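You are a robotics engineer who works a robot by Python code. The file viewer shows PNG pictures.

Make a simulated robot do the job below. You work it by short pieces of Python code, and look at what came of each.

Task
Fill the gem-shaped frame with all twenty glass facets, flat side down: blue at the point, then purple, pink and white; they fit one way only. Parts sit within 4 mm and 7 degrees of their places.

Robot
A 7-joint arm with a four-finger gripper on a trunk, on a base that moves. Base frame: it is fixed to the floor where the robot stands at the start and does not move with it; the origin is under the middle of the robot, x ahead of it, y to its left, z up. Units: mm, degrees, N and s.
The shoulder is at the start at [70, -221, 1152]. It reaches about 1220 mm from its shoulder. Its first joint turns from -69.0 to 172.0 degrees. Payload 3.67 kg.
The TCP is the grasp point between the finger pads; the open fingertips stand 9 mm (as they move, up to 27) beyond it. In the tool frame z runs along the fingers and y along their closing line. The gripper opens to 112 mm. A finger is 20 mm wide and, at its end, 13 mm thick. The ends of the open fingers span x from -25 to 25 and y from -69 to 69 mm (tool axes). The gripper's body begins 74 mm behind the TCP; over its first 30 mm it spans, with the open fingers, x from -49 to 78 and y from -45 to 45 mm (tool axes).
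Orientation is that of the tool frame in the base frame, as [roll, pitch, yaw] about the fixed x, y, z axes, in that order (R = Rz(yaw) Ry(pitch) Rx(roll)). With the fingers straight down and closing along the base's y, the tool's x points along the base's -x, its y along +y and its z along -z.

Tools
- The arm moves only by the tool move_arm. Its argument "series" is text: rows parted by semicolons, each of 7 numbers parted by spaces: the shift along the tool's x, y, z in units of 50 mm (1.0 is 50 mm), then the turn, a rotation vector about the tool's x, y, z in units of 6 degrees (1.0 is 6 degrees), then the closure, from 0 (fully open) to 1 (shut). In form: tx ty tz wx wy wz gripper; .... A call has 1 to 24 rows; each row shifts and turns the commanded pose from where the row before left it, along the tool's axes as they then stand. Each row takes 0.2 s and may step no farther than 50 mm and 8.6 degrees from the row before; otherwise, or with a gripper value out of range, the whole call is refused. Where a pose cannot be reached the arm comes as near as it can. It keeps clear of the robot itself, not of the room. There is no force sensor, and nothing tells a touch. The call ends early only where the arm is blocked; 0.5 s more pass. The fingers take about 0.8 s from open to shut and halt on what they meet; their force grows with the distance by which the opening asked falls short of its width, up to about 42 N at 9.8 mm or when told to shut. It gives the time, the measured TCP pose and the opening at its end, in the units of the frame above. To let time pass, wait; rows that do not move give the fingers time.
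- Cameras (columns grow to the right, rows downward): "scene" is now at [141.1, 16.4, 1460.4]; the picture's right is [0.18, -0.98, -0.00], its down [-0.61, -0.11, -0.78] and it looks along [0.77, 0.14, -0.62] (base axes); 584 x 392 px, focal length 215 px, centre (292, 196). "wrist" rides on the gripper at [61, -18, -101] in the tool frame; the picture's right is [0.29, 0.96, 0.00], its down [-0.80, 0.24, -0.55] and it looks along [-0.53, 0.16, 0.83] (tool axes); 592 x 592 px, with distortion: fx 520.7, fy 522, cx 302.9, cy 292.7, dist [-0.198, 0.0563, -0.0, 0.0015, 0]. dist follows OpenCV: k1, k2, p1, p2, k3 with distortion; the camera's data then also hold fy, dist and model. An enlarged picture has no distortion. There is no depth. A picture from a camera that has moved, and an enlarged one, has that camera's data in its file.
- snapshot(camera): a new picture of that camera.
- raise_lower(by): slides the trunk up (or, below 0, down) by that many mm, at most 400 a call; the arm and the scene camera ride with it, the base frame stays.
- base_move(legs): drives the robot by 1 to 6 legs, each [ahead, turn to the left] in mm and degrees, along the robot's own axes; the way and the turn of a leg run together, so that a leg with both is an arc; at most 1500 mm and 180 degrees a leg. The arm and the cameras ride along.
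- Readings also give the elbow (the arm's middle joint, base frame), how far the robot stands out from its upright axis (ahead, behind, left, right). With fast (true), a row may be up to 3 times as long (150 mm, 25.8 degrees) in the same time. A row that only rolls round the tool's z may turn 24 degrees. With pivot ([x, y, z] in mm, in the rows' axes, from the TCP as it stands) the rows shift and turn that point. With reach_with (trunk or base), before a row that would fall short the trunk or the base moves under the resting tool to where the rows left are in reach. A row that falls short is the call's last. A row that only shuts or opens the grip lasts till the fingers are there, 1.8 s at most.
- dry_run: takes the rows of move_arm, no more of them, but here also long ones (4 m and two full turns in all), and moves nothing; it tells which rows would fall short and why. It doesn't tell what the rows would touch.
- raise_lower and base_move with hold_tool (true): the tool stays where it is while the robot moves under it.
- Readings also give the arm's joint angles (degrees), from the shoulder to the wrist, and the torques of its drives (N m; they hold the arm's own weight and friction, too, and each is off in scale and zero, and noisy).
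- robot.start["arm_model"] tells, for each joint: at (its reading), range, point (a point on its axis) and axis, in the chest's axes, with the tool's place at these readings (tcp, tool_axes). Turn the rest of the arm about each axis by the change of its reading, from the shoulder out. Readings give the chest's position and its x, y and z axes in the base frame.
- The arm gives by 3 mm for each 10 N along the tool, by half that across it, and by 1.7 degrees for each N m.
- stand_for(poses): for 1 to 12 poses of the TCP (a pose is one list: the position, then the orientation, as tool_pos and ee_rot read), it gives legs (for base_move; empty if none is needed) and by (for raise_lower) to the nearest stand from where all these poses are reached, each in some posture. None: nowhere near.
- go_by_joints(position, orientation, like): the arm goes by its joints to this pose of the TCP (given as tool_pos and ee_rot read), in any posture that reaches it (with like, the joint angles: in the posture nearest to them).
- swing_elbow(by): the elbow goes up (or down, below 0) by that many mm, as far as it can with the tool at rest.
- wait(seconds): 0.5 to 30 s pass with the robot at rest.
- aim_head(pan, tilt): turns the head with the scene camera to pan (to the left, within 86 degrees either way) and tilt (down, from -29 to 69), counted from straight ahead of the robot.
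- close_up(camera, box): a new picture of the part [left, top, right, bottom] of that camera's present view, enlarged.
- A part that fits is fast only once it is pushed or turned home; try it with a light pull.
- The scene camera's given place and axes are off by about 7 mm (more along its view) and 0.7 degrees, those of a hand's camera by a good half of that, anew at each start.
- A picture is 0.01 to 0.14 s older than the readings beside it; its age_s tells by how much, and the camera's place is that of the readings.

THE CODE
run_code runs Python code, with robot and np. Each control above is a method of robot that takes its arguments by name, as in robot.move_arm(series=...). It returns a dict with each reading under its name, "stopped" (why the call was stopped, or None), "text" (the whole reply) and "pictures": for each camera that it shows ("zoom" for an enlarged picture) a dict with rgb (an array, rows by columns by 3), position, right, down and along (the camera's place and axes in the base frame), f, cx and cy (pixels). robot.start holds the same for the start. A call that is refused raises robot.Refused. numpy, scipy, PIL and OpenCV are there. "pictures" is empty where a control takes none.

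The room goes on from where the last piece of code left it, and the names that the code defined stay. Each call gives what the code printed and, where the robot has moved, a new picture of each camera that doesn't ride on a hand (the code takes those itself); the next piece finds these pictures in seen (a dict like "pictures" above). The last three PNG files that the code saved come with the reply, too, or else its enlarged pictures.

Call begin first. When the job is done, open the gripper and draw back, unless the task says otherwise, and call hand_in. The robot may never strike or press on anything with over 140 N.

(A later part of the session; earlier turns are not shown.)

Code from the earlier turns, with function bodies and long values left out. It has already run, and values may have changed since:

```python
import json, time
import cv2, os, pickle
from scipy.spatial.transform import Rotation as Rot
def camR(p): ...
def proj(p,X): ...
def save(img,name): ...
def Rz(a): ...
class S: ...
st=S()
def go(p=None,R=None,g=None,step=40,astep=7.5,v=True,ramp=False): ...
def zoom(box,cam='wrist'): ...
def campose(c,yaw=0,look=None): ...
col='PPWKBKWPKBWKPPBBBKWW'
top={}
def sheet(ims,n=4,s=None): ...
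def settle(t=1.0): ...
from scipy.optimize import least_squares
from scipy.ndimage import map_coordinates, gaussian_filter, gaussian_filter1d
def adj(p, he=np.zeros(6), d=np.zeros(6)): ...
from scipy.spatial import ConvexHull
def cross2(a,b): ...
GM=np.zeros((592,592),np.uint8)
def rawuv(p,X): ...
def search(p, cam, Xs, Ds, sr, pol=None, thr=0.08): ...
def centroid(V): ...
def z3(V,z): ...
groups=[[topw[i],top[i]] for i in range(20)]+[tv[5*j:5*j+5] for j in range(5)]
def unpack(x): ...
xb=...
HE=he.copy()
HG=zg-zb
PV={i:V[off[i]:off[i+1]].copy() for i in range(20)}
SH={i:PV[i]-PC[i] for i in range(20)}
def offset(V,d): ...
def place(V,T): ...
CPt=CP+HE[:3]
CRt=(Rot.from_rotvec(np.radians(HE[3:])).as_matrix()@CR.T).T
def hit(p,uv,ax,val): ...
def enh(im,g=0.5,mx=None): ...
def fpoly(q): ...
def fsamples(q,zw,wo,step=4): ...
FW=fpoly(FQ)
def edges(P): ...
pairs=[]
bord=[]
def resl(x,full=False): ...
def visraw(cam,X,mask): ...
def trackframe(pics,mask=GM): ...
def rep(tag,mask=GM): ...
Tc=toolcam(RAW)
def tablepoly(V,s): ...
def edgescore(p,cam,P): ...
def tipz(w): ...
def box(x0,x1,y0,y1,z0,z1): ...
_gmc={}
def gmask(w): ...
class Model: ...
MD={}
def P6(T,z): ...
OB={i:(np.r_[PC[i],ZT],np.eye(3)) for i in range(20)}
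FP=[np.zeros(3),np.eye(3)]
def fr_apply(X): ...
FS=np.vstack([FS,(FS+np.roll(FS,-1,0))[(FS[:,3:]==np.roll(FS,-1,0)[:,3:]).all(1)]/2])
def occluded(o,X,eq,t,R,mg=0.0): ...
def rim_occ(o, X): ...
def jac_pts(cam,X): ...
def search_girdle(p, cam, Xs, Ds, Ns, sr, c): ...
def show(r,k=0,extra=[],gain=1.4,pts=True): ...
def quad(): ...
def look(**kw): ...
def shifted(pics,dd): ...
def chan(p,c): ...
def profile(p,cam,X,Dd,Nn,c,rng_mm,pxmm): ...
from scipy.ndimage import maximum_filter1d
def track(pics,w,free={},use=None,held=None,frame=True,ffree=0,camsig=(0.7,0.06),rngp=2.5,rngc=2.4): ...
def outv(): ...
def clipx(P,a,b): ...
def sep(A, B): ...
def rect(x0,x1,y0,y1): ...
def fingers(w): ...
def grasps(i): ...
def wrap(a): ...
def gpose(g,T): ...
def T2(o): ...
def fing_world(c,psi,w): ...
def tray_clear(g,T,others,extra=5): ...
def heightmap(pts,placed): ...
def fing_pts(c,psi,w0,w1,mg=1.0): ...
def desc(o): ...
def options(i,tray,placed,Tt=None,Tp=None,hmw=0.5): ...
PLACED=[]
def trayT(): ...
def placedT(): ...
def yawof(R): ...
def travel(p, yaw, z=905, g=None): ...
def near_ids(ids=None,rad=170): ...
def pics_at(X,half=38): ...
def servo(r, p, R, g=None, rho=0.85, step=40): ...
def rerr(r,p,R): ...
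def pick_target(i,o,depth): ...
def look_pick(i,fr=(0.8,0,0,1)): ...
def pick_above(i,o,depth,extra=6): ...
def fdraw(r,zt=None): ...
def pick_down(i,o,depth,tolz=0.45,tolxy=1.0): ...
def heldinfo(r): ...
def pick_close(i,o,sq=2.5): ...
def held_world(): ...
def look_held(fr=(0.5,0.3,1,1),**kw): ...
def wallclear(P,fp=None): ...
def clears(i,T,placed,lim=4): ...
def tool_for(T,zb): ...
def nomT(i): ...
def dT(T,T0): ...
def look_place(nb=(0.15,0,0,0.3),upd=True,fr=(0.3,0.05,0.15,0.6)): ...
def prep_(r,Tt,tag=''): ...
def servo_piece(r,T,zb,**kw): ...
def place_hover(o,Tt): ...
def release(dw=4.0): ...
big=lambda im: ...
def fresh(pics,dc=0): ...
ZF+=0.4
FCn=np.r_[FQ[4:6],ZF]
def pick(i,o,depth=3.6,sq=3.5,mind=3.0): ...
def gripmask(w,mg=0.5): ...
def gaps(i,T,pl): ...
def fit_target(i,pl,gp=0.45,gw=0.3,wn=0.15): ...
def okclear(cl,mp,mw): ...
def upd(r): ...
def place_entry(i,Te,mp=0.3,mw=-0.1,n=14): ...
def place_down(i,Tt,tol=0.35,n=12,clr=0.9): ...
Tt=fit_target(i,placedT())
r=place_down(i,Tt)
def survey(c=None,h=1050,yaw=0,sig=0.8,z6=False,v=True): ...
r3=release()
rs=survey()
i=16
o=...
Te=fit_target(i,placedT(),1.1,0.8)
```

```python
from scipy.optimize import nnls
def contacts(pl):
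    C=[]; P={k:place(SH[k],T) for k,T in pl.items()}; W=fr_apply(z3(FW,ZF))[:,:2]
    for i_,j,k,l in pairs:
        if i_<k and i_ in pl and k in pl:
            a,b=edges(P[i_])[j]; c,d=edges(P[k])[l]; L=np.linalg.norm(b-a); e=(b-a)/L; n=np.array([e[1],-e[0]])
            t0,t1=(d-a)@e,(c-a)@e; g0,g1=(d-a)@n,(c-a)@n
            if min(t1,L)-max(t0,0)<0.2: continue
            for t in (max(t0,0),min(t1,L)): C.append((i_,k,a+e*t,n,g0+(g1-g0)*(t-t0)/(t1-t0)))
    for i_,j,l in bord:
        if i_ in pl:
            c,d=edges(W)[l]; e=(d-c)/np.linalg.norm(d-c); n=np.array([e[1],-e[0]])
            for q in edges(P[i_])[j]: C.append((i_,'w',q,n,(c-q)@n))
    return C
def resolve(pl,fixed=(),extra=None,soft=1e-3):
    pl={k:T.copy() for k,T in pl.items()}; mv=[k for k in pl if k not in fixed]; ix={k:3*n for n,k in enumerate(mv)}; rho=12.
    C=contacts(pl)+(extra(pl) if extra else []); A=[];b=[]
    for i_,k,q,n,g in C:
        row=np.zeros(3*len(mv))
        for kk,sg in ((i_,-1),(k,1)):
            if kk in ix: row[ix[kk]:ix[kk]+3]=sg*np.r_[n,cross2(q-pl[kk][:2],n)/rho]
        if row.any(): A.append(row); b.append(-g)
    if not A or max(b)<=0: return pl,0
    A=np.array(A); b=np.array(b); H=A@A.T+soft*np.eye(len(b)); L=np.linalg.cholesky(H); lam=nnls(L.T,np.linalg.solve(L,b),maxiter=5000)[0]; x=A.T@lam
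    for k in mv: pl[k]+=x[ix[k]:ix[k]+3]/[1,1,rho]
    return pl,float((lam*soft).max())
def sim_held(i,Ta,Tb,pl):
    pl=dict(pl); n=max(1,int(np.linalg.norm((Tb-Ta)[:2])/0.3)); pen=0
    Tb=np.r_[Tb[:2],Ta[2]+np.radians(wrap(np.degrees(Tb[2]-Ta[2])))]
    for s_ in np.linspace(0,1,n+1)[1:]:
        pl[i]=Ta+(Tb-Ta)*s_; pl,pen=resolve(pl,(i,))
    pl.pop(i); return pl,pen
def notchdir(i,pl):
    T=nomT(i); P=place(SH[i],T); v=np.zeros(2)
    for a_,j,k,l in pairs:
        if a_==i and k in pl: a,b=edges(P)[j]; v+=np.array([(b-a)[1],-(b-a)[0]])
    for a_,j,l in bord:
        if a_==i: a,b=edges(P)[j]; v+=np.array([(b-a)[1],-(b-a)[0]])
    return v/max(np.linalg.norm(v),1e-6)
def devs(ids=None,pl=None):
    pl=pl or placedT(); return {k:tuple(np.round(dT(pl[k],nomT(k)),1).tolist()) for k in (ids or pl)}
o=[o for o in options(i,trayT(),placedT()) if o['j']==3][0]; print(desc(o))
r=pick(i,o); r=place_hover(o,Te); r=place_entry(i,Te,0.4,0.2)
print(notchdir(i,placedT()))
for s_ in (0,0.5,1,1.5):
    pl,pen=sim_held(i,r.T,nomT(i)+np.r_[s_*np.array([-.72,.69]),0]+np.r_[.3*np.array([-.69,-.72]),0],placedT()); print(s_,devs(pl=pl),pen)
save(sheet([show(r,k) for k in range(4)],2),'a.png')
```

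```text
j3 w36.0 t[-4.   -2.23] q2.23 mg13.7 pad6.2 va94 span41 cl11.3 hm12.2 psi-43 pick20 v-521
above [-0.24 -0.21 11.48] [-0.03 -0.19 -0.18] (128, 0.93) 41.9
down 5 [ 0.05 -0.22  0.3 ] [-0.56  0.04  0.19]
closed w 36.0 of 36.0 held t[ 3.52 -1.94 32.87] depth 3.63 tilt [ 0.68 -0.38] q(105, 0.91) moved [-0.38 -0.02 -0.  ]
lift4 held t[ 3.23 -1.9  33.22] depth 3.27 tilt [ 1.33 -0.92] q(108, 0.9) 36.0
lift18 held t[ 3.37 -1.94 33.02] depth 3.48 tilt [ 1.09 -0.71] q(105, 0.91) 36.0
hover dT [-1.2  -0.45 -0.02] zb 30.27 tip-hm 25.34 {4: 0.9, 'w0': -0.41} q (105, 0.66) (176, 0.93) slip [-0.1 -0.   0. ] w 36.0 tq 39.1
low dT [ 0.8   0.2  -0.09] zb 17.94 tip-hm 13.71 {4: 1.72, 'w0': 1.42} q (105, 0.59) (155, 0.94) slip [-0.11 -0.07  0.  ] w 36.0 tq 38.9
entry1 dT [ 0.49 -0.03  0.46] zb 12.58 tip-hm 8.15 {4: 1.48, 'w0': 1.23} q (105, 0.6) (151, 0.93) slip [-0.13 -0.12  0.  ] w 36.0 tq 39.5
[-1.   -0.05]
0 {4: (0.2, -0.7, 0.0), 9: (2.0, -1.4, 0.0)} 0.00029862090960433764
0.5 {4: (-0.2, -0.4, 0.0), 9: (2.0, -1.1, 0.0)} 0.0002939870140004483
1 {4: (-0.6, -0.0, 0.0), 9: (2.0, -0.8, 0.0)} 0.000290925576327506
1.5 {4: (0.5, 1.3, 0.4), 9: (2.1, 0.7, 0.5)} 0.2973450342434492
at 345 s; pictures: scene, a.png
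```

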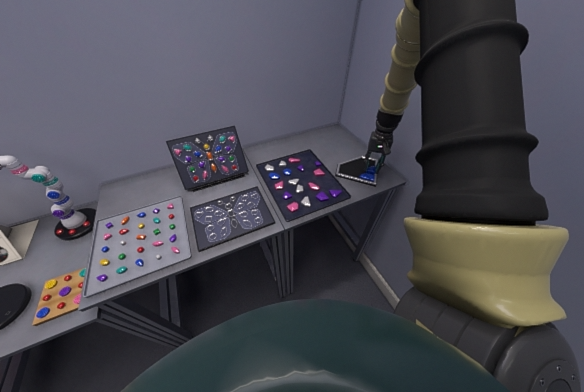

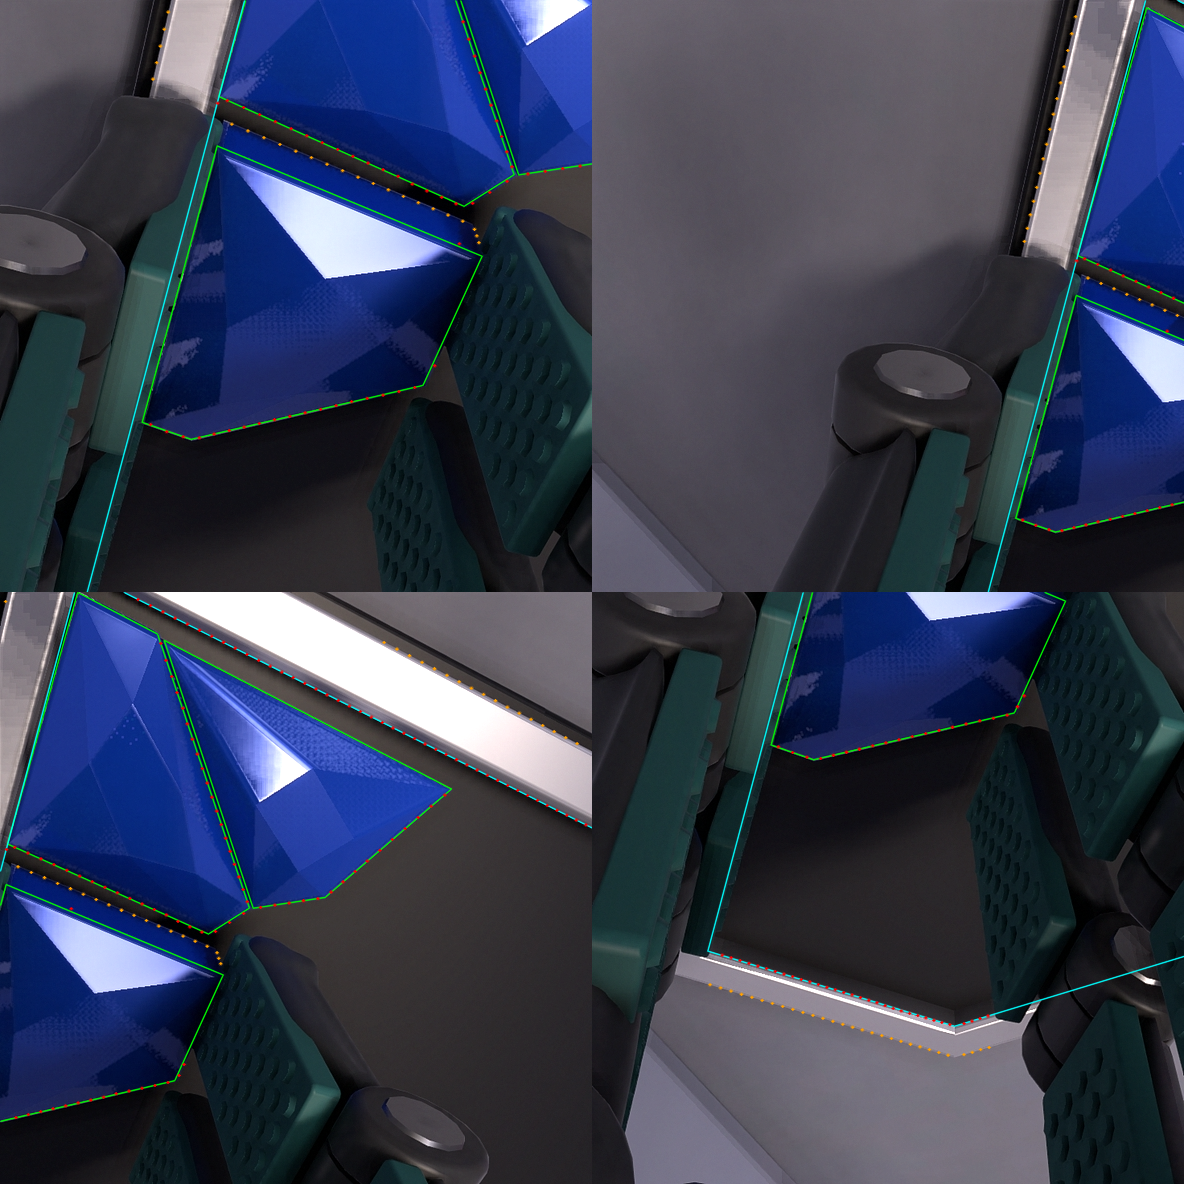

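```python
def look_place(nb=(0.15,0,0,0.3),fr=(0.15,0.05,0.15,0.3),nbs={}):
    i=st.held[0]; ids=near_ids(); free={k:nb for k in PLACED if k in ids}; free.update(nbs)
    r=look_held(fr=fr,use=ids,free=free,rngp=1.5)
    r.T=T2(r.ob[i]); r.zb=r.ob[i][0][2]-ZF; r.pl={k:T2(r.ob[k]) for k in PLACED}; r.cl=clears(i,r.T,r.pl)
    r.tip=r.tp[2]-tipz(r.w)-ZF; r.hm=heightmap(fing_pts(r.tp[:2],yawof(r.tR),r.w,r.w+3.5,0.5),r.pl).max()
    return r
def servo_piece(r,T,zb,**kw):
    if r.q.get(r.held[0],(0,0))[1]>0.85: st.held=(r.held[0],np.r_[r.held[1][:2],st.held0[1][2]],r.held[2])
    servo(r,*tool_for(T,zb),**kw)
def zrel(T,clr):
    p,R=tool_for(T,0); w=st.last['width']; hm=heightmap(fing_pts(p[:2],yawof(R),w,w+3.5,0.8),placedT()).max()
    return max(0.5,hm+clr-(p[2]-tipz(w)-ZF))
def checkheld(r):
    i=r.held[0]
    if r.q.get(i,(0,0))[1]<0.4 or np.linalg.norm((r.held[1]-st.held0[1])[:2])>0.7 or abs(r.w-st.r1.w)>0.35: raise RuntimeError('piece moved in grip')
def move_in(T,clr=0.9,tag=''):
    # one low move of the held piece, with the neighbours' shift predicted and then measured
    r0=st.r; i=st.held[0]; servo_piece(r0,T,zrel(T,clr)); r=look_place(); nbs={}
    if r.zb<10.6:
        pl0=placedT(); pl,pen=sim_held(i,r0.T if r0.zb<10.6 else r.T,r.T,pl0)
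        for k in pl:
            m=np.linalg.norm(pl[k][:2]-pl0[k][:2])
            if m>0.12: OB[k]=P6(pl[k],ZF); nbs[k]=(min(0.25+0.5*m,0.8),0,0,min(0.4+m,1.2))
        if nbs:
            fr=dict({k:(0.15,0,0,0.3) for k in PLACED if k in r.ids}); fr.update(nbs); fr[i]=(0.15,0.05,0.15,0.3)
            r=track(r.pics,r.w,free=fr,use=[k for k in r.ids if k!=i],held=st.held,rngp=1.5); st.r=r
            r.T=T2(r.ob[i]); r.zb=r.ob[i][0][2]-ZF; r.pl={k:T2(r.ob[k]) for k in PLACED}; r.cl=clears(i,r.T,r.pl)
            r.tip=r.tp[2]-tipz(r.w)-ZF; r.hm=heightmap(fing_pts(r.tp[:2],yawof(r.tR),r.w,r.w+3.5,0.5),r.pl).max()
    upd(r); print(tag,'dev',dT(r.T,nomT(i)),'err',dT(r.T,T)[:2],'zb %.1f clr %.1f'%(r.zb,r.tip-r.hm),r.cl,r.q.get(i),'tq %.1f'%st.last['joint torques'][0],devs(nbs) if nbs else '')
    checkheld(r); return r
def slide(T,stepmax=1.3,tag='slide'):
    for k in range(8):
        r=st.r; d=dT(T,r.T); L=np.linalg.norm(d[:2]); f=min(1,stepmax/max(L,1e-6))
        r=move_in(r.T+np.r_[d[:2],np.radians(d[2])]*f,tag=tag)
        if f==1: break
    return r
def settle_at(Tf,tol=0.4,mp=0.05,mw=0.5,n=12):
    for k in range(n):
        Tt=Tf(); r=move_in(Tt,tag='aim%d'%k); d=dT(r.T,Tt)
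        if np.linalg.norm(d[:2])<tol+0.03*k and abs(d[2])<0.7 and okclear(r.cl,mp-0.015*k,(mw-0.02*k) if r.zb>4.2 else 0) and (0.3<r.tip-r.hm<1.8 or r.zb<1.5): return r
    raise RuntimeError('no settle')
r=move_in(st.r.T,tag='down')
r=slide(nomT(i)+np.r_[1.0*np.array([-.72,.69])+.2*np.array([.69,.72]),0])
r=settle_at(lambda:fit_target(i,placedT(),0.4,0.7))
print(devs()); save(sheet([show(r,k) for k in (0,2)],2),'a.png')
```

```text
down dev [ 2.31 -2.91  0.13] err [-0.95 -0.95] zb 5.4 clr 0.6 {4: 1.54, 'w0': -0.12} (106, 0.92) tq 40.1 
slide dev [ 1.46 -2.37  0.15] err [-0.06 -0.48] zb 6.0 clr 0.9 {4: 0.5, 'w0': -0.31} (106, 0.82) tq 39.7 
slide dev [ 1.89 -1.68  0.23] err [ 1.12 -0.41] zb 5.4 clr 0.6 {4: 0.4, 'w0': 0.46} (106, 0.85) tq 40.2 
slide dev [ 0.96 -0.7   0.17] err [-0.02  0.06] zb 5.5 clr 0.4 {4: -0.15, 'w0': 0.55} (106, 0.82) tq 39.5 {4: (1.2, -1.5, 0.3)}
slide dev [ 0.78 -0.03  0.19] err [ 0.75 -0.25] zb 5.6 clr 0.8 {4: -0.07, 'w0': 0.91} (106, 0.88) tq 40.1 {4: (0.3, -1.4, 0.3), 9: (2.0, -1.8, 0.2)}
slide dev [ 0.43 -0.13 -0.25] err [ 0.75 -0.79] zb 6.7 clr 2.0 {4: 0.37, 'w0': 0.52} (106, 0.85) tq 38.7 {4: (-0.3, -0.9, 0.3)}
slide dev [-0.17 -0.57 -0.16] err [ 0.34 -1.34] zb 6.3 clr 1.5 {4: 0.45, 'w0': -0.18} (106, 0.85) tq 38.4 {4: (-0.6, -1.1, 0.1), 9: (2.0, -1.5, -0.2)}
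slide dev [0.29 0.04 0.53] err [ 0.82 -0.63] zb 5.7 clr 1.0 {4: 0.56, 'w0': 0.52} (106, 0.86) tq 38.0 {4: (-0.7, -0.9, 0.8), 9: (2.0, -1.4, -0.2)}
slide dev [-0.09 -0.03  0.2 ] err [ 0.49 -0.86] zb 5.6 clr 0.9 {4: 0.64, 'w0': 0.32} (106, 0.78) tq 38.0 {4: (-0.9, -0.7, 0.3), 9: (2.0, -1.3, -0.2)}
aim0 dev [-0.12  0.26 -0.12] err [-0.13 -0.12] zb 5.2 clr 0.6 {4: 0.53, 'w0': 0.47} (106, 0.85) tq 38.2 {4: (-0.9, -0.4, 0.2), 9: (2.0, -1.1, -0.2)}
aim1 dev [-1.14  1.07  0.41] err [-0.99  0.56] zb 6.9 clr 1.7 {4: -0.65, 'w0': 0.33} (106, 0.86) tq 38.3 {4: (-0.5, -0.2, -0.2), 9: (2.0, -0.9, -0.2)}
aim2 dev [-0.55  1.26 -0.1 ] err [-0.49  0.8 ] zb 6.2 clr 1.4 {4: 0.17, 'w0': 0.91} (106, 0.83) tq 38.9 {4: (-0.8, 0.6, 0.3), 9: (2.0, -0.2, 0.4)}
aim3 dev [-1.04  0.9  -0.18] err [-0.4  -0.08] zb 6.1 clr 0.8 {4: -0.55, 'w0': 0.29} (106, 0.85) tq 39.0 {4: (0.1, 0.4, 0.3), 9: (2.1, 0.2, 0.2)}
aim4 dev [ 0.35 -0.05  0.42] err [ 0.52 -0.58] zb 6.1 clr 1.2 {4: 1.32, 'w0': 0.53} (106, 0.78) tq 39.4 {4: (-0.2, 0.4, 0.4)}
aim5 dev [ 0.36 -0.05  0.42] err [ 0.61 -0.67] zb 6.1 clr 1.2 {4: 1.33, 'w0': 0.54} (106, 0.78) tq 39.5 
aim6 dev [-0.27 -0.07 -0.02] err [-0.01 -0.7 ] zb 7.3 clr 2.3 {4: 0.9, 'w0': 0.17} (106, 0.78) tq 39.8 
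aim7 dev [-1.11 -0.48 -0.11] err [-0.82 -1.13] zb 5.5 clr 0.3 {4: 0.78, 'w0': -0.74} (106, 0.92) tq 39.9 
aim8 dev [-0.43  0.64  0.4 ] err [-0.03 -0.12] zb 5.8 clr 0.9 {4: 0.7, 'w0': 0.51} (106, 0.89) tq 38.8 {4: (-0.8, 0.4, 0.6)}
{4: (-0.8, 0.4, 0.6), 9: (2.1, 0.2, 0.2)}
at 365 s; pictures: scene, a.png
```

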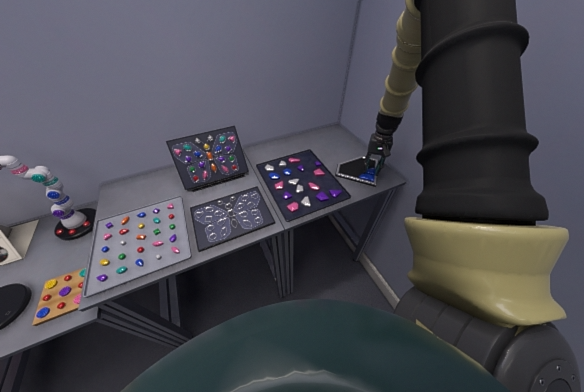

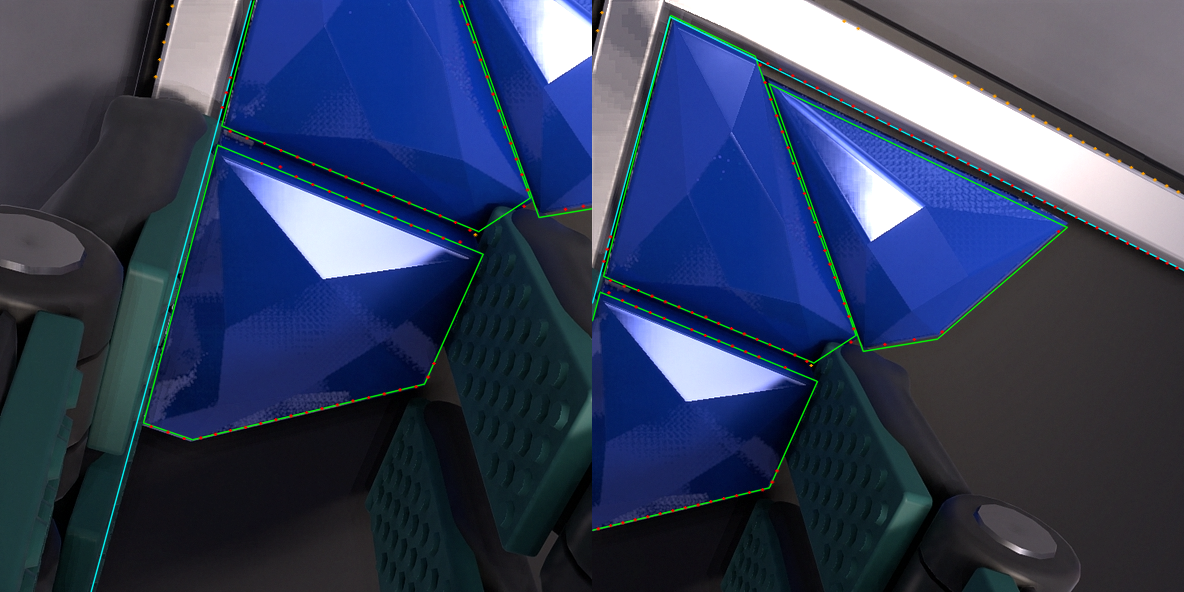

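```python
rA=r; r3=release(); rs=survey(); rB=rs
save(sheet([show(r3,0),rs.full['rgb'],show(rs,0),rs.pics[0]['rgb']],2),'a.png')
```

```text
released: moved [ 0.83 -0.96 -0.29] z 0.39 tilt [1.24 0.9 ] (129, 0.91) tool moved [0.11 0.49 0.41]
4 B dev [-0.2   0.32  0.58] {9: 0.85, 16: 1.76, 'w0': 0.3, 'w4': 0.07} (70, 0.96) 
9 B dev [1.62 0.61 0.52] {4: 0.85, 'w4': 0.84} (61, 1.0) 
16 B dev [ 0.56 -0.47  0.58] {4: 1.76, 'w0': 0.32} (107, 1.0) 
cam [-0.31 -0.57 -0.96 -0.04 -0.01  0.21] F (511, 0.79)
at 374 s; pictures: scene, a.png
```

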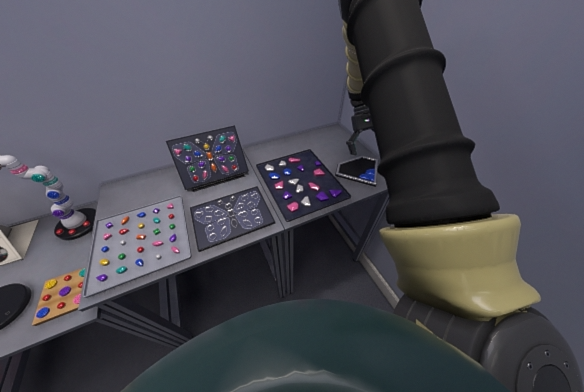

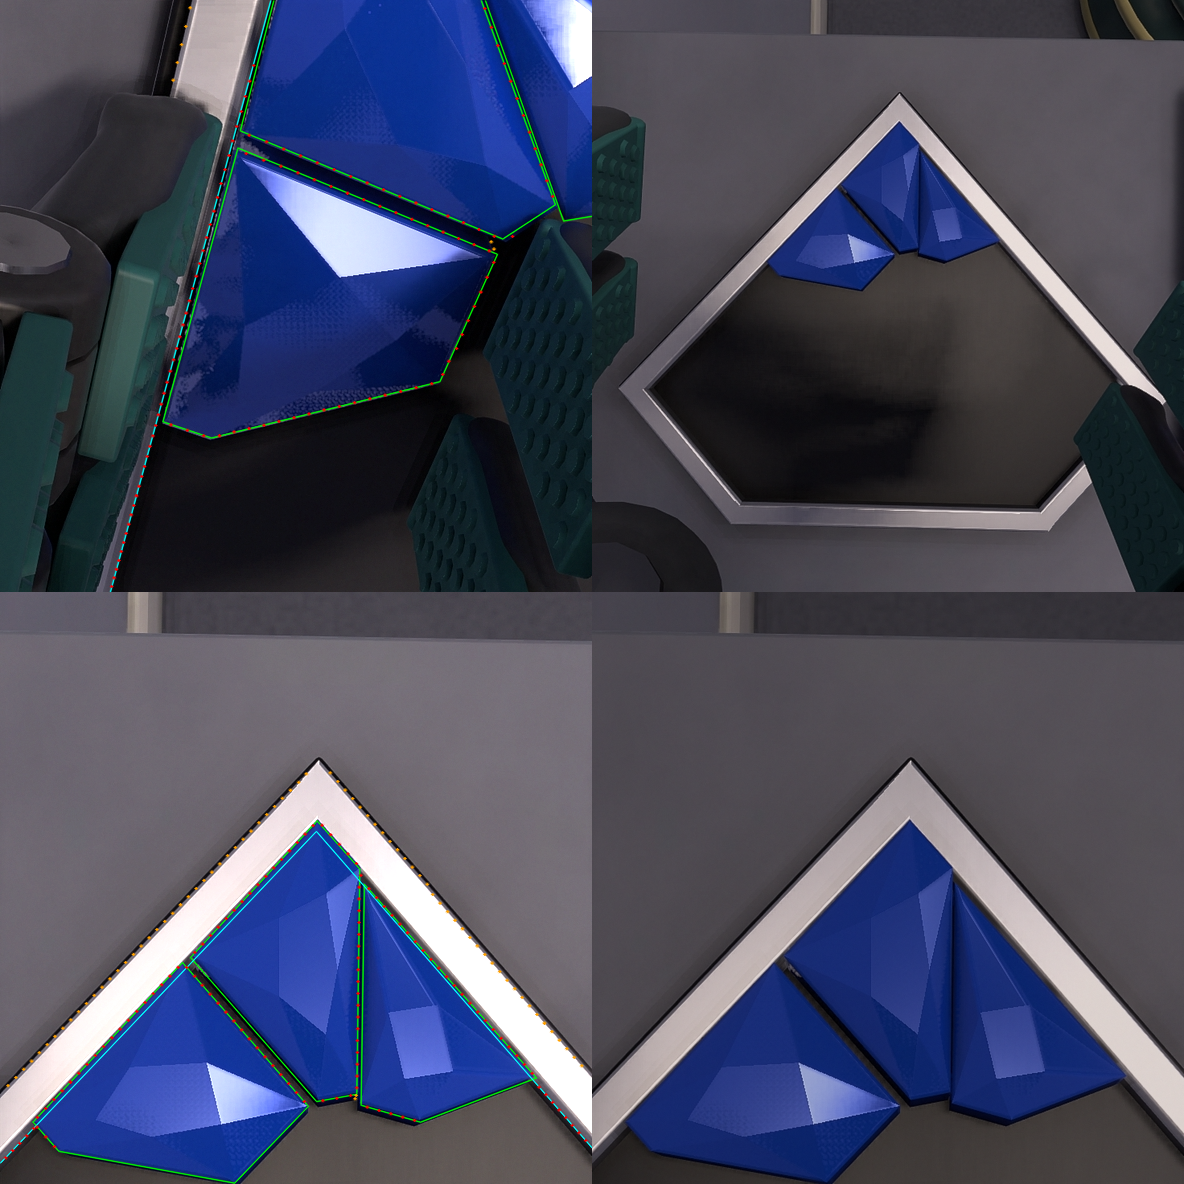

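```python
he,zg,zb,V,D=unpack(xb)
cams=[(p,adj(p,he,D[gi])) for gi,gr in enumerate(groups) for p in gr[1:]]
def crown(Vg,s,hc,b,hb,mix=0):
    c=Vg.mean(0)*(1-mix)+centroid(Vg)*mix; Tb=c+s*((Vg+np.roll(Vg,-1,0))/2-c); return z3(offset(Vg,-b),hb),z3(Tb,hc)
def crown_samples(Vg,par,n=5):
    G,T=crown(Vg,*par); out=[]; m=len(Vg)
    for j in range(m):
        for a,b in ((T[j],T[(j+1)%m]),(T[j],G[j]),(T[j],G[(j+1)%m])):
            for t in np.linspace(.15,.85,n): out.append(np.r_[a+t*(b-a),(b-a)/np.linalg.norm(b-a)])
    return np.array(out)
par=np.array([0.54,3.55,0.3,0.2,0.0])
for it in range(2):
    Ms=[]
    Sm=np.vstack([crown_samples(PV[i],par) for i in range(20)]); X=Sm[:,:3]+[0,0,zg]
    for p,cam in cams:
        pxmm=p['f']/np.linalg.norm(cam['position']-[800,-230,820]); m,n,ok,g=search(p,cam,X,Sm[:,3:],max(2,0.6*pxmm),thr=0.12)
        ru=rawuv(cam,X); ri=np.clip(ru,0,591).astype(int); ok&=GM[ri[:,1],ri[:,0]]==0; Ms.append((cam,ok,m,n,pxmm))
    def rc(par):
        X=np.vstack([crown_samples(PV[i],par) for i in range(20)])[:,:3]+[0,0,zg]
        return np.concatenate([((proj(cam,X[ok])-m[ok])*n[ok]).sum(1)/pxmm for cam,ok,m,n,pxmm in Ms if ok.any()])
    s=least_squares(rc,par,loss='cauchy',f_scale=0.1,max_nfev=10); par=s.x; print(par.round(3).tolist(),len(s.fun),np.percentile(abs(s.fun),[50,75,90]))
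CPAR=par.copy()
ims=[]
for i in (7,12,0,15):
    im=enh(top[i]['rgb'],0.8); cam=adj(top[i],he,D[i])
    for q in proj(cam,crown_samples(PV[i],par)[:,:3]+[0,0,zg]): cv2.circle(im,tuple(np.round(q*16).astype(int)),14,(0,255,0),-1,cv2.LINE_AA,4)
    ims.append(cv2.resize(im[96:496,96:496],(700,700)))
save(sheet(ims,2),'a.png')
```

```text
[0.55, 3.526, 0.153, 0.176, -0.007] 6852 [0.06 0.12 0.36]
[0.549, 3.526, -0.047, 0.088, -0.007] 6849 [0.05 0.11 0.39]
at 374 s; pictures: a.png
```

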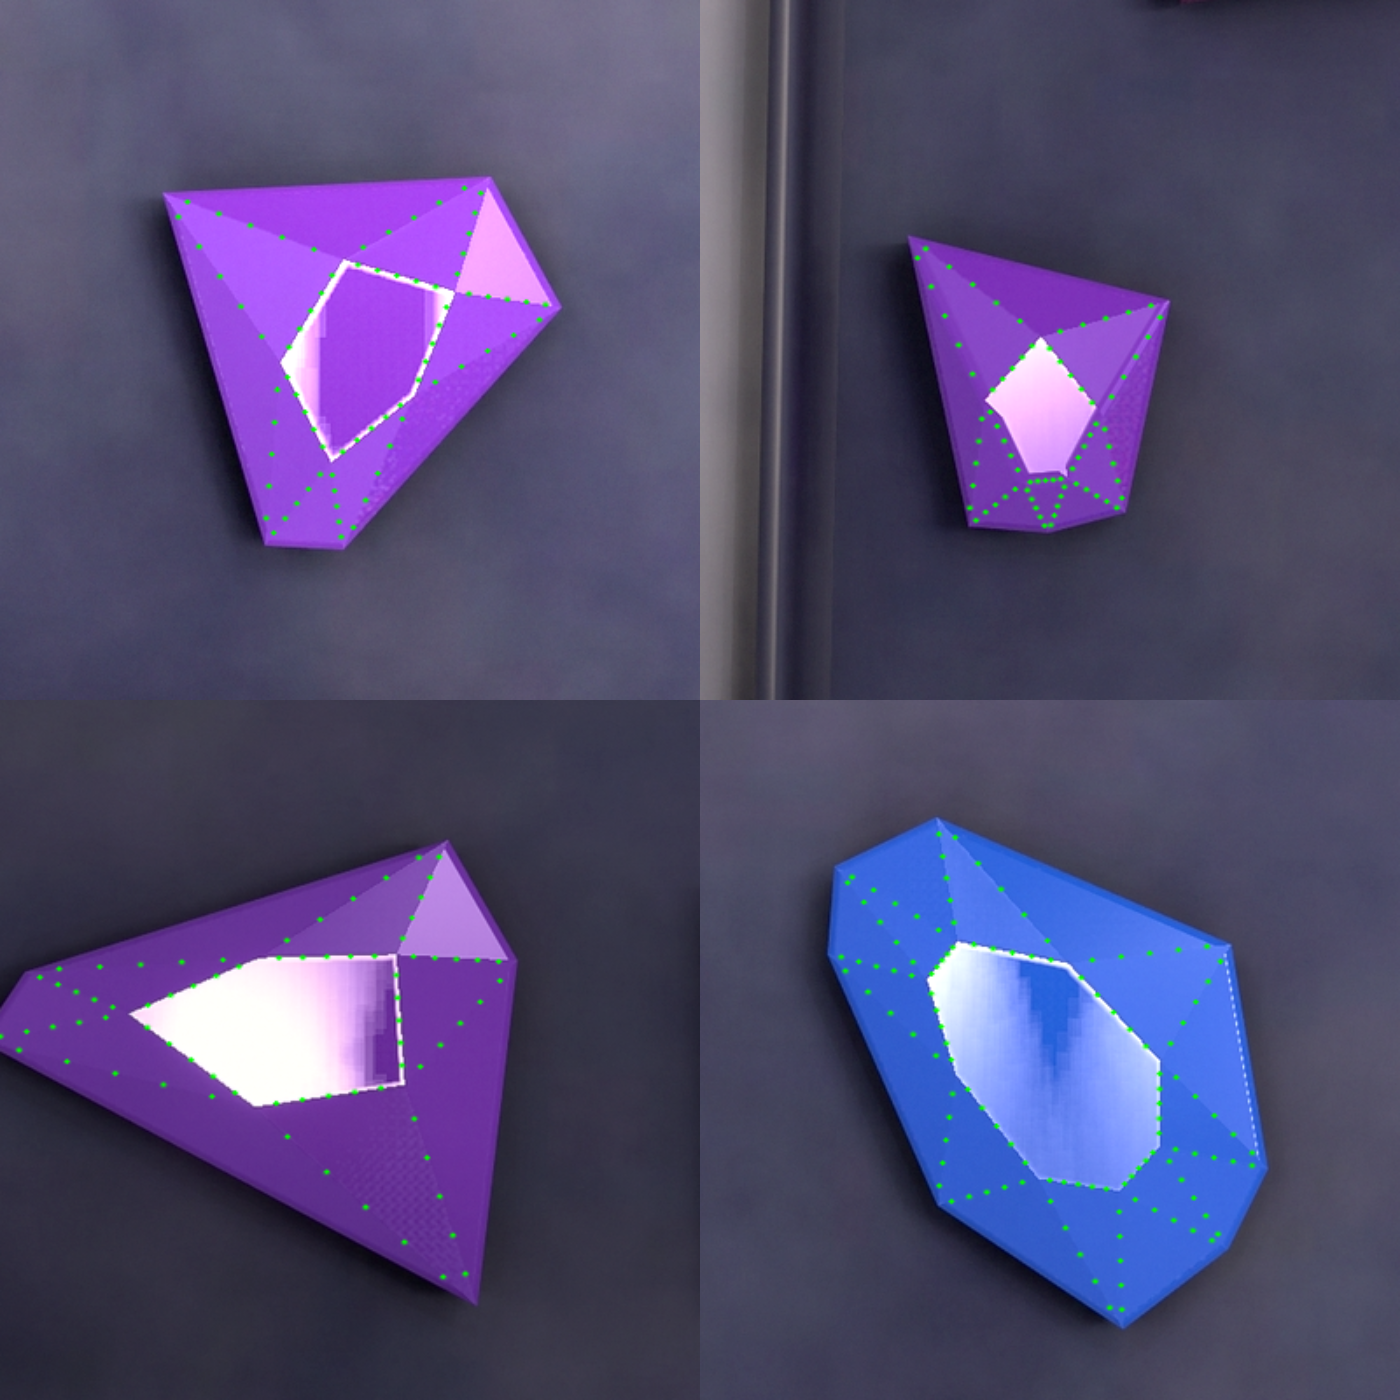

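```python
for i_ in range(20):
    m=MD[i_]; Vg=SH[i_]; G,T=crown(Vg,0.55,HG+3.53,0.0,HG+0.05); n=len(Vg); ex=[]
    for j in range(n):
        for a,b in ((T[j],T[(j+1)%n]),(T[j],G[j]),(T[j],G[(j+1)%n])):
            L=np.linalg.norm(b-a); d=(b-a)/L; nn=np.array([d[1],-d[0],0]); nn/=np.linalg.norm(nn)
            if L<4: continue
            for t in np.linspace(1.3/L,1-1.8/L,max(2,int(L/2.8))): ex.append(np.r_[a+t*(b-a),d,nn,0,0,1,3])
    m.s=np.vstack([m.s[m.s[:,12]<3],ex])
SRC=r'''
def track(pics,w,free={},use=None,held=None,frame=True,ffree=0,camsig=(0.7,0.06),rngp=2.5,rngc=2.4,d0=None):
    mask=gmask(w); ob=dict(OB)
    ids=[i for i in (use if use is not None else OB) if held is None or i!=held[0]]
    free=dict(free); hp=None; hi=None
    if held is not None: hi=held[0]; hp=[held[1].copy(),held[2].copy()]; ids=ids+[hi]; free.setdefault(hi,(2,1,3,5))
    fl=[i for i in ids if i in free]; idx={i:6+6*k for k,i in enumerate(fl)}; N=6+6*len(fl); acc=np.zeros(N)
    sig=np.array([0.9,0.9,0.7,0.06,0.06,0.25]) if frame else np.array([.7,.7,.7,.06,.06,.06])
    for i in fl: a,b,c,e=free[i]; sig=np.r_[sig,a,a,max(b,1e-3),max(c,1e-3),max(c,1e-3),e]
    rot=lambda v: Rot.from_rotvec(np.radians(v)).as_matrix()
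    def tool():
        cam=adj(pics[0],HE,acc[:6]); Rt=camR(cam).T@CRt; return cam['position']-Rt@CPt,Rt
    def apply(dx):
        tp,tR=tool(); acc[:]+=dx
        for i in fl:
            k=idx[i]
            if i==hi: hp[:]=[hp[0]+tR.T@dx[k:k+3],tR.T@rot(dx[k+3:k+6])@tR@hp[1]]
            else: ob[i]=(ob[i][0]+dx[k:k+3],rot(dx[k+3:k+6])@ob[i][1])
        tp,tR=tool()
        if hp: ob[hi]=(tp+tR@hp[0],tR@hp[1])
    dx=np.zeros(N)
    if d0 is not None: dx[:6]=d0
    apply(dx)
    def gather(rng_mm,only=None):
        out=[]; cam0=adj(pics[0],HE,acc[:6]); o=cam0['position']; items=[]
        def vis(X,me):
            v=(X-o)@cam0['along']>0.55*np.linalg.norm(X-o,axis=1)
            if not v.any(): return v
            ru=rawuv(cam0,X); ri=np.clip(ru,0,591).astype(int); v&=mask[ri[:,1],ri[:,0]]==0
            for k in ob:
                if not v.any(): break
                if k!=me and np.min(np.linalg.norm(X[v,:2]-ob[k][0][:2],axis=1))<48+1.2*max(0,ob[k][0][2]-ZF):
                    vi=np.nonzero(v)[0]; v[vi[occluded(o,X[vi],MD[k].eq,*ob[k],mg=0.08)]]=False
            return v
        if frame and (only is None):
            X=fr_apply(FS[:,:3]); Dd=FS[:,3:6]@FP[1].T; Nn=FS[:,6:9]@FP[1].T; v=vis(X,-1); wv=o-X; facing=(wv*Nn).sum(1)/wv[:,2]
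            for lv in (0,1):
                vv=v&(FS[:,9]==lv)&(facing<0.8)
                if lv==0 and vv.any(): vv&=vis(X-Nn*0.3,-1)
                items.append(('F',FS[vv,:3],X[vv],Dd[vv],Nn[vv],'L',-1 if lv==0 else 1,1.0 if lv==0 else 0.5))
        for i in (ids if only is None else only):
            t,R=ob[i]
            if (t-o)@cam0['along']<0.6*np.linalg.norm(t-o): continue
            s=MD[i].s; X=s[:,:3]@R.T+t; ol=(o-t)@R; wv=ol-s[:,:3]; wv/=np.linalg.norm(wv,axis=1)[:,None]
            f1=(wv*s[:,6:9]).sum(1); f2=(wv*s[:,9:12]).sum(1); ty=s[:,12]
            c=((ty==1)&(f2>0.1)&((f1<-0.0)|(f1>0.12)))|((ty==0)&(f1>0.2)&(col[i]!='W'))|((ty==2)&(f1*f2<0)&(np.maximum(f1,f2)>0.1)&(col[i]!='W'))|((ty==3)&(f2>0.6))
            ci=np.nonzero(c)[0]
            if len(ci): ci=ci[vis(X[ci],i)]
            if len(ci): ci=ci[~rim_occ(o,X[ci])]
            if not len(ci): continue
            Nn=s[:,6:9].copy(); Nn[ty==0]=[0,0,-1]; Nn[ty==2]+=s[ty==2,9:12]
            up=(ty==1)&(f1<0); Nn[up]=Nn[up]+[0,0,0.5]
            for tsel,wt,ch,sg in ((ty[ci]==1,1.0,col[i],1),((ty[ci]==0)|(ty[ci]==2),0.4,col[i],1),(ty[ci]==3,0.49,'L',0)):
                cj=ci[tsel]; items.append((i,s[cj,:3],X[cj],s[cj,3:6]@R.T,Nn[cj]@R.T,ch,sg,wt))
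        for i,Xl,X,Dd,Nn,c,sgn,wt in items:
            left=np.ones(len(X),bool)
            for p in sorted(pics,key=lambda p:-p['f']):
                if not left.any(): break
                cam=dict(cam0,f=p['f'],cx=p['cx'],cy=p['cy']); u=proj(cam,X); v=left&(u>8).all(1)&(u<583).all(1)
                if not v.any(): continue
                left&=~v; pxmm=p['f']/np.median((X[v]-o)@cam['along']); u,n,ss,g=profile(p,cam,X[v],Dd[v],Nn[v],c,rng_mm,pxmm)
                g=abs(g)*1.5 if sgn==0 else g*sgn
                out.append((p,i,Xl[v],X[v],u,n,ss,g,pxmm,wt,np.einsum('ni,nij->nj',n,jac_pts(cam,X[v]))))
        return out
    def gridscore(E,Jf,grid,tol):
        sc=np.zeros(len(grid))
        for e in E:
            p,i,Xl,X,u,n,ss,g,pxmm,wt,G=e; resp=np.tanh(np.clip(g,0,None)/0.35); resp=gaussian_filter1d(maximum_filter1d(resp,max(1,int(tol*pxmm*2)),axis=1),tol*pxmm*1.2,axis=1)
            k=np.round((Jf(e)@grid.T)/0.5).astype(int)+len(ss)//2
            sc+=np.take_along_axis(resp,np.clip(k,0,len(ss)-1),1).sum(0)*(1.0 if i=='F' or wt>0.45 else wt)
        return sc
    def mesh(*a): return np.stack(np.meshgrid(*a,indexing='ij'),-1).reshape(-1,len(a))
    E=[e for e in gather(rngc*1.5) if e[1]!=hi and not(e[1] in free and free[e[1]][0]>1.01)] if rngc>0 else []
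    if E:
        a=np.arange(-rngc,rngc+.01,0.3); grid=mesh(a,a,a); sc=gridscore(E,lambda e:-e[10],grid,0.25)-0.5*(((grid+acc[:3])/sig[:3])**2).sum(1)
        dx=np.zeros(N); dx[:3]=grid[sc.argmax()]; apply(dx)
    cs=[i for i in fl if free[i][0]>0.2]; dx=np.zeros(N); E=gather(rngp*1.8,cs) if cs else []
    for i in cs:
        Ei=[e for e in E if e[1]==i]
        if not Ei: continue
        rr=min(rngp,free[i][0]*3.5); a=np.linspace(-rr,rr,2*int(rr/0.22)+1); ra=min(free[i][3]*3,8); b=np.linspace(-ra,ra,2*max(1,int(ra/0.7))+1); grid=mesh(a,a,b)
        sc=gridscore(Ei,lambda e:np.c_[e[10][:,:2],np.cross(e[3]-ob[i][0],e[10])[:,2]*np.pi/180],grid,0.2)-0.5*((grid/[free[i][0],free[i][0],free[i][3]])**2).sum(1)
        g=grid[sc.argmax()]; k=idx[i]; dx[k:k+2]=g[:2]; dx[k+5]=g[2]
    apply(dx)
    for srmm in (0.55,0.35,0.25):
        M=[]
        for p,i,Xl,X,u,n,ss,g,pxmm,wt,G in gather(srmm+0.1):
            gw=g*np.exp(-0.5*(ss/(srmm*pxmm))**2)[None]; k=gw[:,1:-1].argmax(1)+1; ar=np.arange(len(k))
            for _ in range(2): k=np.clip(k+(g[ar,k+1]>g[ar,k])*1-(g[ar,k-1]>g[ar,k])*1,1,len(ss)-2)
            a,b,c_=g[ar,k-1],g[ar,k],g[ar,k+1]; ok=(b>0.1)&(b>=a)&(b>=c_); o=ss[k]+0.5*np.clip(0.5*(a-c_)/(a-2*b+c_-1e-9),-1,1)
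            M.append((p,i,Xl[ok],(u+o[:,None]*n)[ok],n[ok],pxmm,wt,len(ok)))
        for it in range(3):
            H=np.diag(1/sig**2); gvec=acc/sig**2; stats={}; cam0=adj(pics[0],HE,acc[:6])
            for p,i,Xl,m,n,pxmm,wt,nt in M:
                s_=stats.setdefault(i,[0,0,0,0]); s_[0]+=nt*(wt>=.5)
                if not len(Xl): continue
                cam=dict(cam0,f=p['f'],cx=p['cx'],cy=p['cy']); X=fr_apply(Xl) if i=='F' else Xl@ob[i][1].T+ob[i][0]
                e=((proj(cam,X)-m)*n).sum(1)/pxmm; G=np.einsum('ni,nij->nj',n,jac_pts(cam,X))/pxmm
                sg=0.04+0.25*srmm+0.15/pxmm; wg=wt/(1+(e/sg)**2)**2/sg**2*0.7
                J=np.zeros((len(X),N))
                if i!=hi: J[:,:3]=-G; J[:,3:6]=-np.cross(X-cam['position'],G)*np.pi/180
                k=idx.get(i)
                if k is not None: J[:,k:k+3]=G; J[:,k+3:k+6]=np.cross(X-ob[i][0],G)*np.pi/180
                H+=J.T@(J*wg[:,None]); gvec+=J.T@(wg*e); s_[1]+=(abs(e)<0.2).sum()*(wt>=.5)
                if wt==0.49: s_[2]+=(abs(e)<0.15).sum()
            apply(-np.linalg.solve(H,gvec))
    r=S(); r.tp,r.tR=tool(); r.d=acc[:6].copy(); r.fp=[FP[0],FP[1]]
    if hp: r.held=(hi,hp[0],hp[1])
    sd=np.sqrt(np.diag(np.linalg.inv(H))); r.sd={i:sd[idx[i]:idx[i]+6] for i in fl}; r.sd['cam']=sd[:6]
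    r.ob=ob; r.q={i:(int(a),round(float(b/max(a,1)),2),int(c)) for i,(a,b,c,_) in stats.items()}; r.M=[m[:7] for m in M]; r.pics=pics; r.w=w; r.ids=ids
    return r
'''
exec(SRC)
def reanchor(r,gt=0.5,gr=0.8):
    c=adj(r.pics[0],HE,r.d)['position']*[1,1,0]; Rr=Rz(-gr*r.d[5]); t=-gt*np.r_[r.d[:2],0]
    f=lambda X: Rr@(X-c)+c+t
    FP[0]=f(FCn+FP[0])-FCn; FP[1]=Rr@FP[1]
    for k in PLACED: OB[k]=(f(OB[k][0]),Rr@OB[k][1])
    print('frame shift',FP[0][:2],round(np.degrees(np.arctan2(FP[1][1,0],FP[1][0,0])),2))
fr={k:(0.8,0,0,1.2) for k in PLACED}
for rep_ in range(2):
    t0=time.time(); q=track(rB.pics,112,free=fr,use=PLACED); print(q.d,q.q,devs(pl={k:T2(q.ob[k]) for k in PLACED}),round(time.time()-t0,1))
    for k in PLACED: OB[k]=P6(T2(q.ob[k]),ZF)
    reanchor(q)
q2=track(r3.pics,r3.w,free=fr,use=PLACED); print(q2.d,q2.q,devs(pl={k:T2(q2.ob[k]) for k in PLACED}))
q3=track(rA.pics,rA.w,free=dict(fr,**{}),use=[4,9],held=st.held0); print(q3.d,q3.q,devs(pl={k:T2(q3.ob[k]) for k in PLACED}),q3.held[1]-st.held0[1])
save(sheet([show(q,0),show(q2,0),show(q3,0),show(q3,2)],2),'a.png')
```

```text
[-0.37 -0.63 -1.01 -0.04 -0.03  0.3 ] {'F': (351, 0.89, 0), 4: (43, 0.74, 52), 9: (27, 0.85, 40), 16: (37, 1.0, 51)} {4: (-0.4, 0.3, 0.5), 9: (1.3, 0.2, 0.7), 16: (0.6, -0.6, 0.7)} 0.5
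frame shift [0.19 0.19] -0.24
[-0.2  -0.35 -1.01 -0.04 -0.03  0.07] {'F': (351, 0.89, 0), 4: (43, 0.72, 51), 9: (27, 0.85, 40), 16: (37, 1.0, 51)} {4: (-0.4, 0.3, 0.5), 9: (1.3, 0.2, 0.7), 16: (0.6, -0.6, 0.7)} 0.5
frame shift [0.29 0.34] -0.29
[ 0.4   0.12  0.28  0.01  0.01 -0.04] {'F': (218, 0.85, 0), 4: (37, 0.84, 57), 9: (14, 1.0, 49), 16: (43, 0.95, 31)} {4: (-0.4, 0.4, 0.6), 9: (1.5, 0.2, 0.8), 16: (0.7, -0.4, 0.7)}
[0.4  0.1  0.22 0.02 0.02 0.01] {'F': (153, 0.81, 0), 4: (35, 0.69, 71), 9: (14, 1.0, 49), 16: (35, 0.29, 59)} {4: (-0.2, 0.4, 0.8), 9: (1.5, 0.2, 0.8), 16: (0.0, 0.3, 0.7)} [-0.34  0.17 -0.01]
at 374 s; pictures: a.png
```

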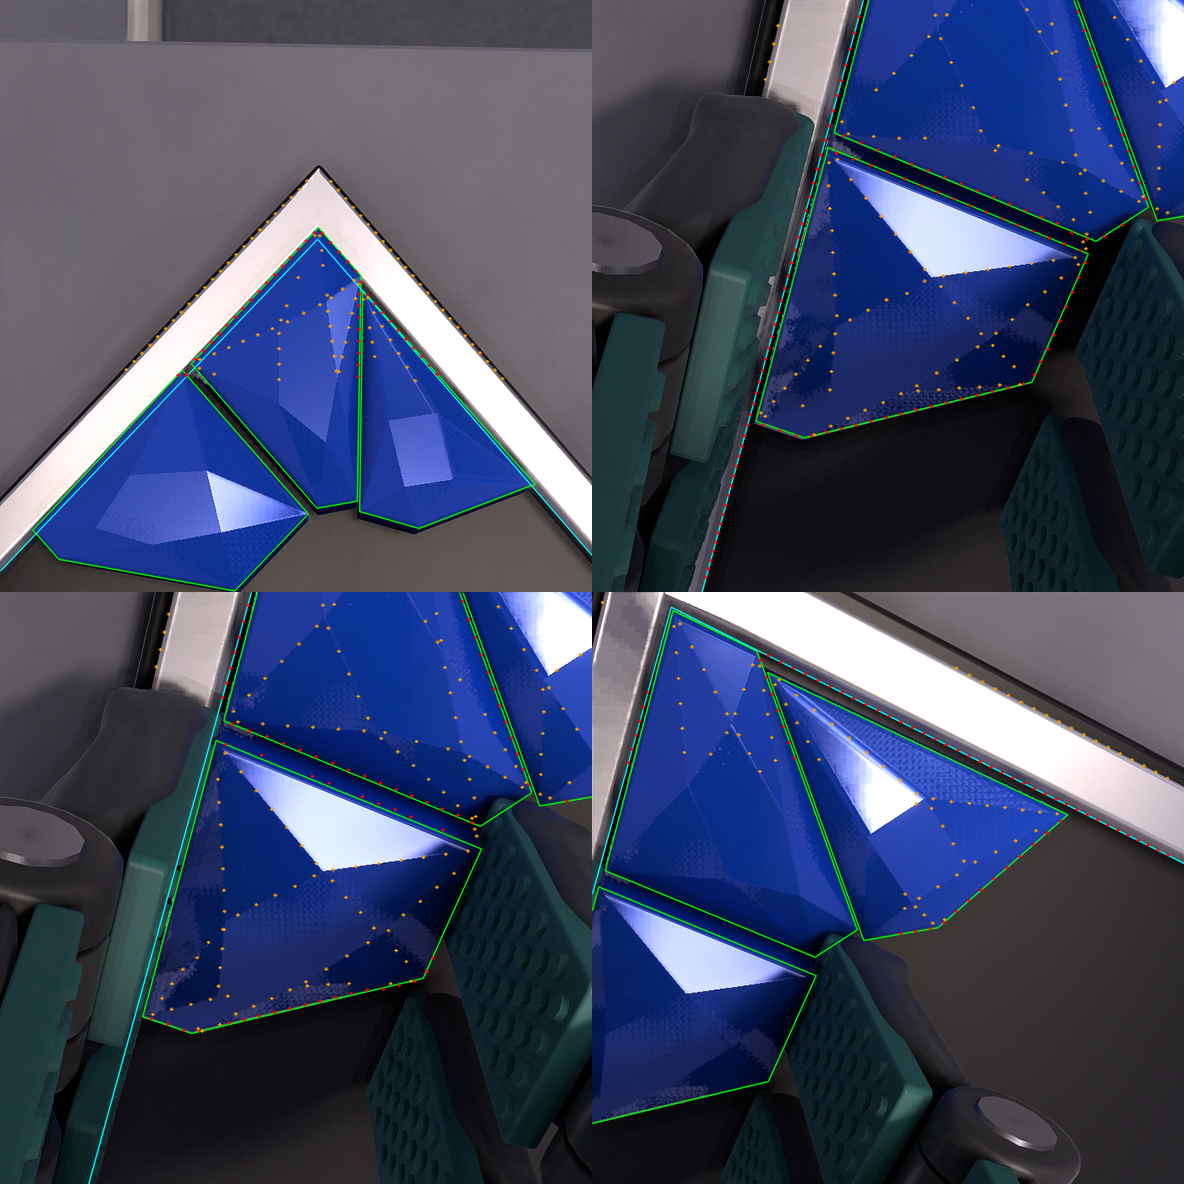

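```python
fr2=dict(fr); fr2[16]=(1,1,2,2)
q4=track(rA.pics,rA.w,free=fr2,use=[4,9],held=st.held0); print(q4.q,q4.held[1]-st.held0[1],np.degrees(q4.held[2][:2,2]),np.degrees(st.held0[2][:2,2]))
q5=track(st.r1.pics,rA.w,free={16:(1,0.05,0.1,2)},use=[],held=st.held0,frame=False); print(q5.q,q5.held[1]-st.held0[1])
c_=lambda im: cv2.resize(im[90:470,120:500],(880,880),interpolation=cv2.INTER_CUBIC)
save(sheet([c_(enh(rA.pics[0]['rgb'],0.7)),c_(show(q4,0,gain=2)),c_(enh(q5.pics[0]['rgb'],0.7)),c_(show(q5,0,gain=2))],2),'a.png')
```

```text
{'F': (153, 0.81, 0), 4: (35, 0.69, 71), 9: (14, 1.0, 49), 16: (35, 0.6, 55)} [ 0.33 -0.04 -0.64] [-0.72  0.38] [ 0.68 -0.38]
{16: (35, 0.94, 24)} [-0.01  0.05 -0.  ]
at 374 s; pictures: a.png
```

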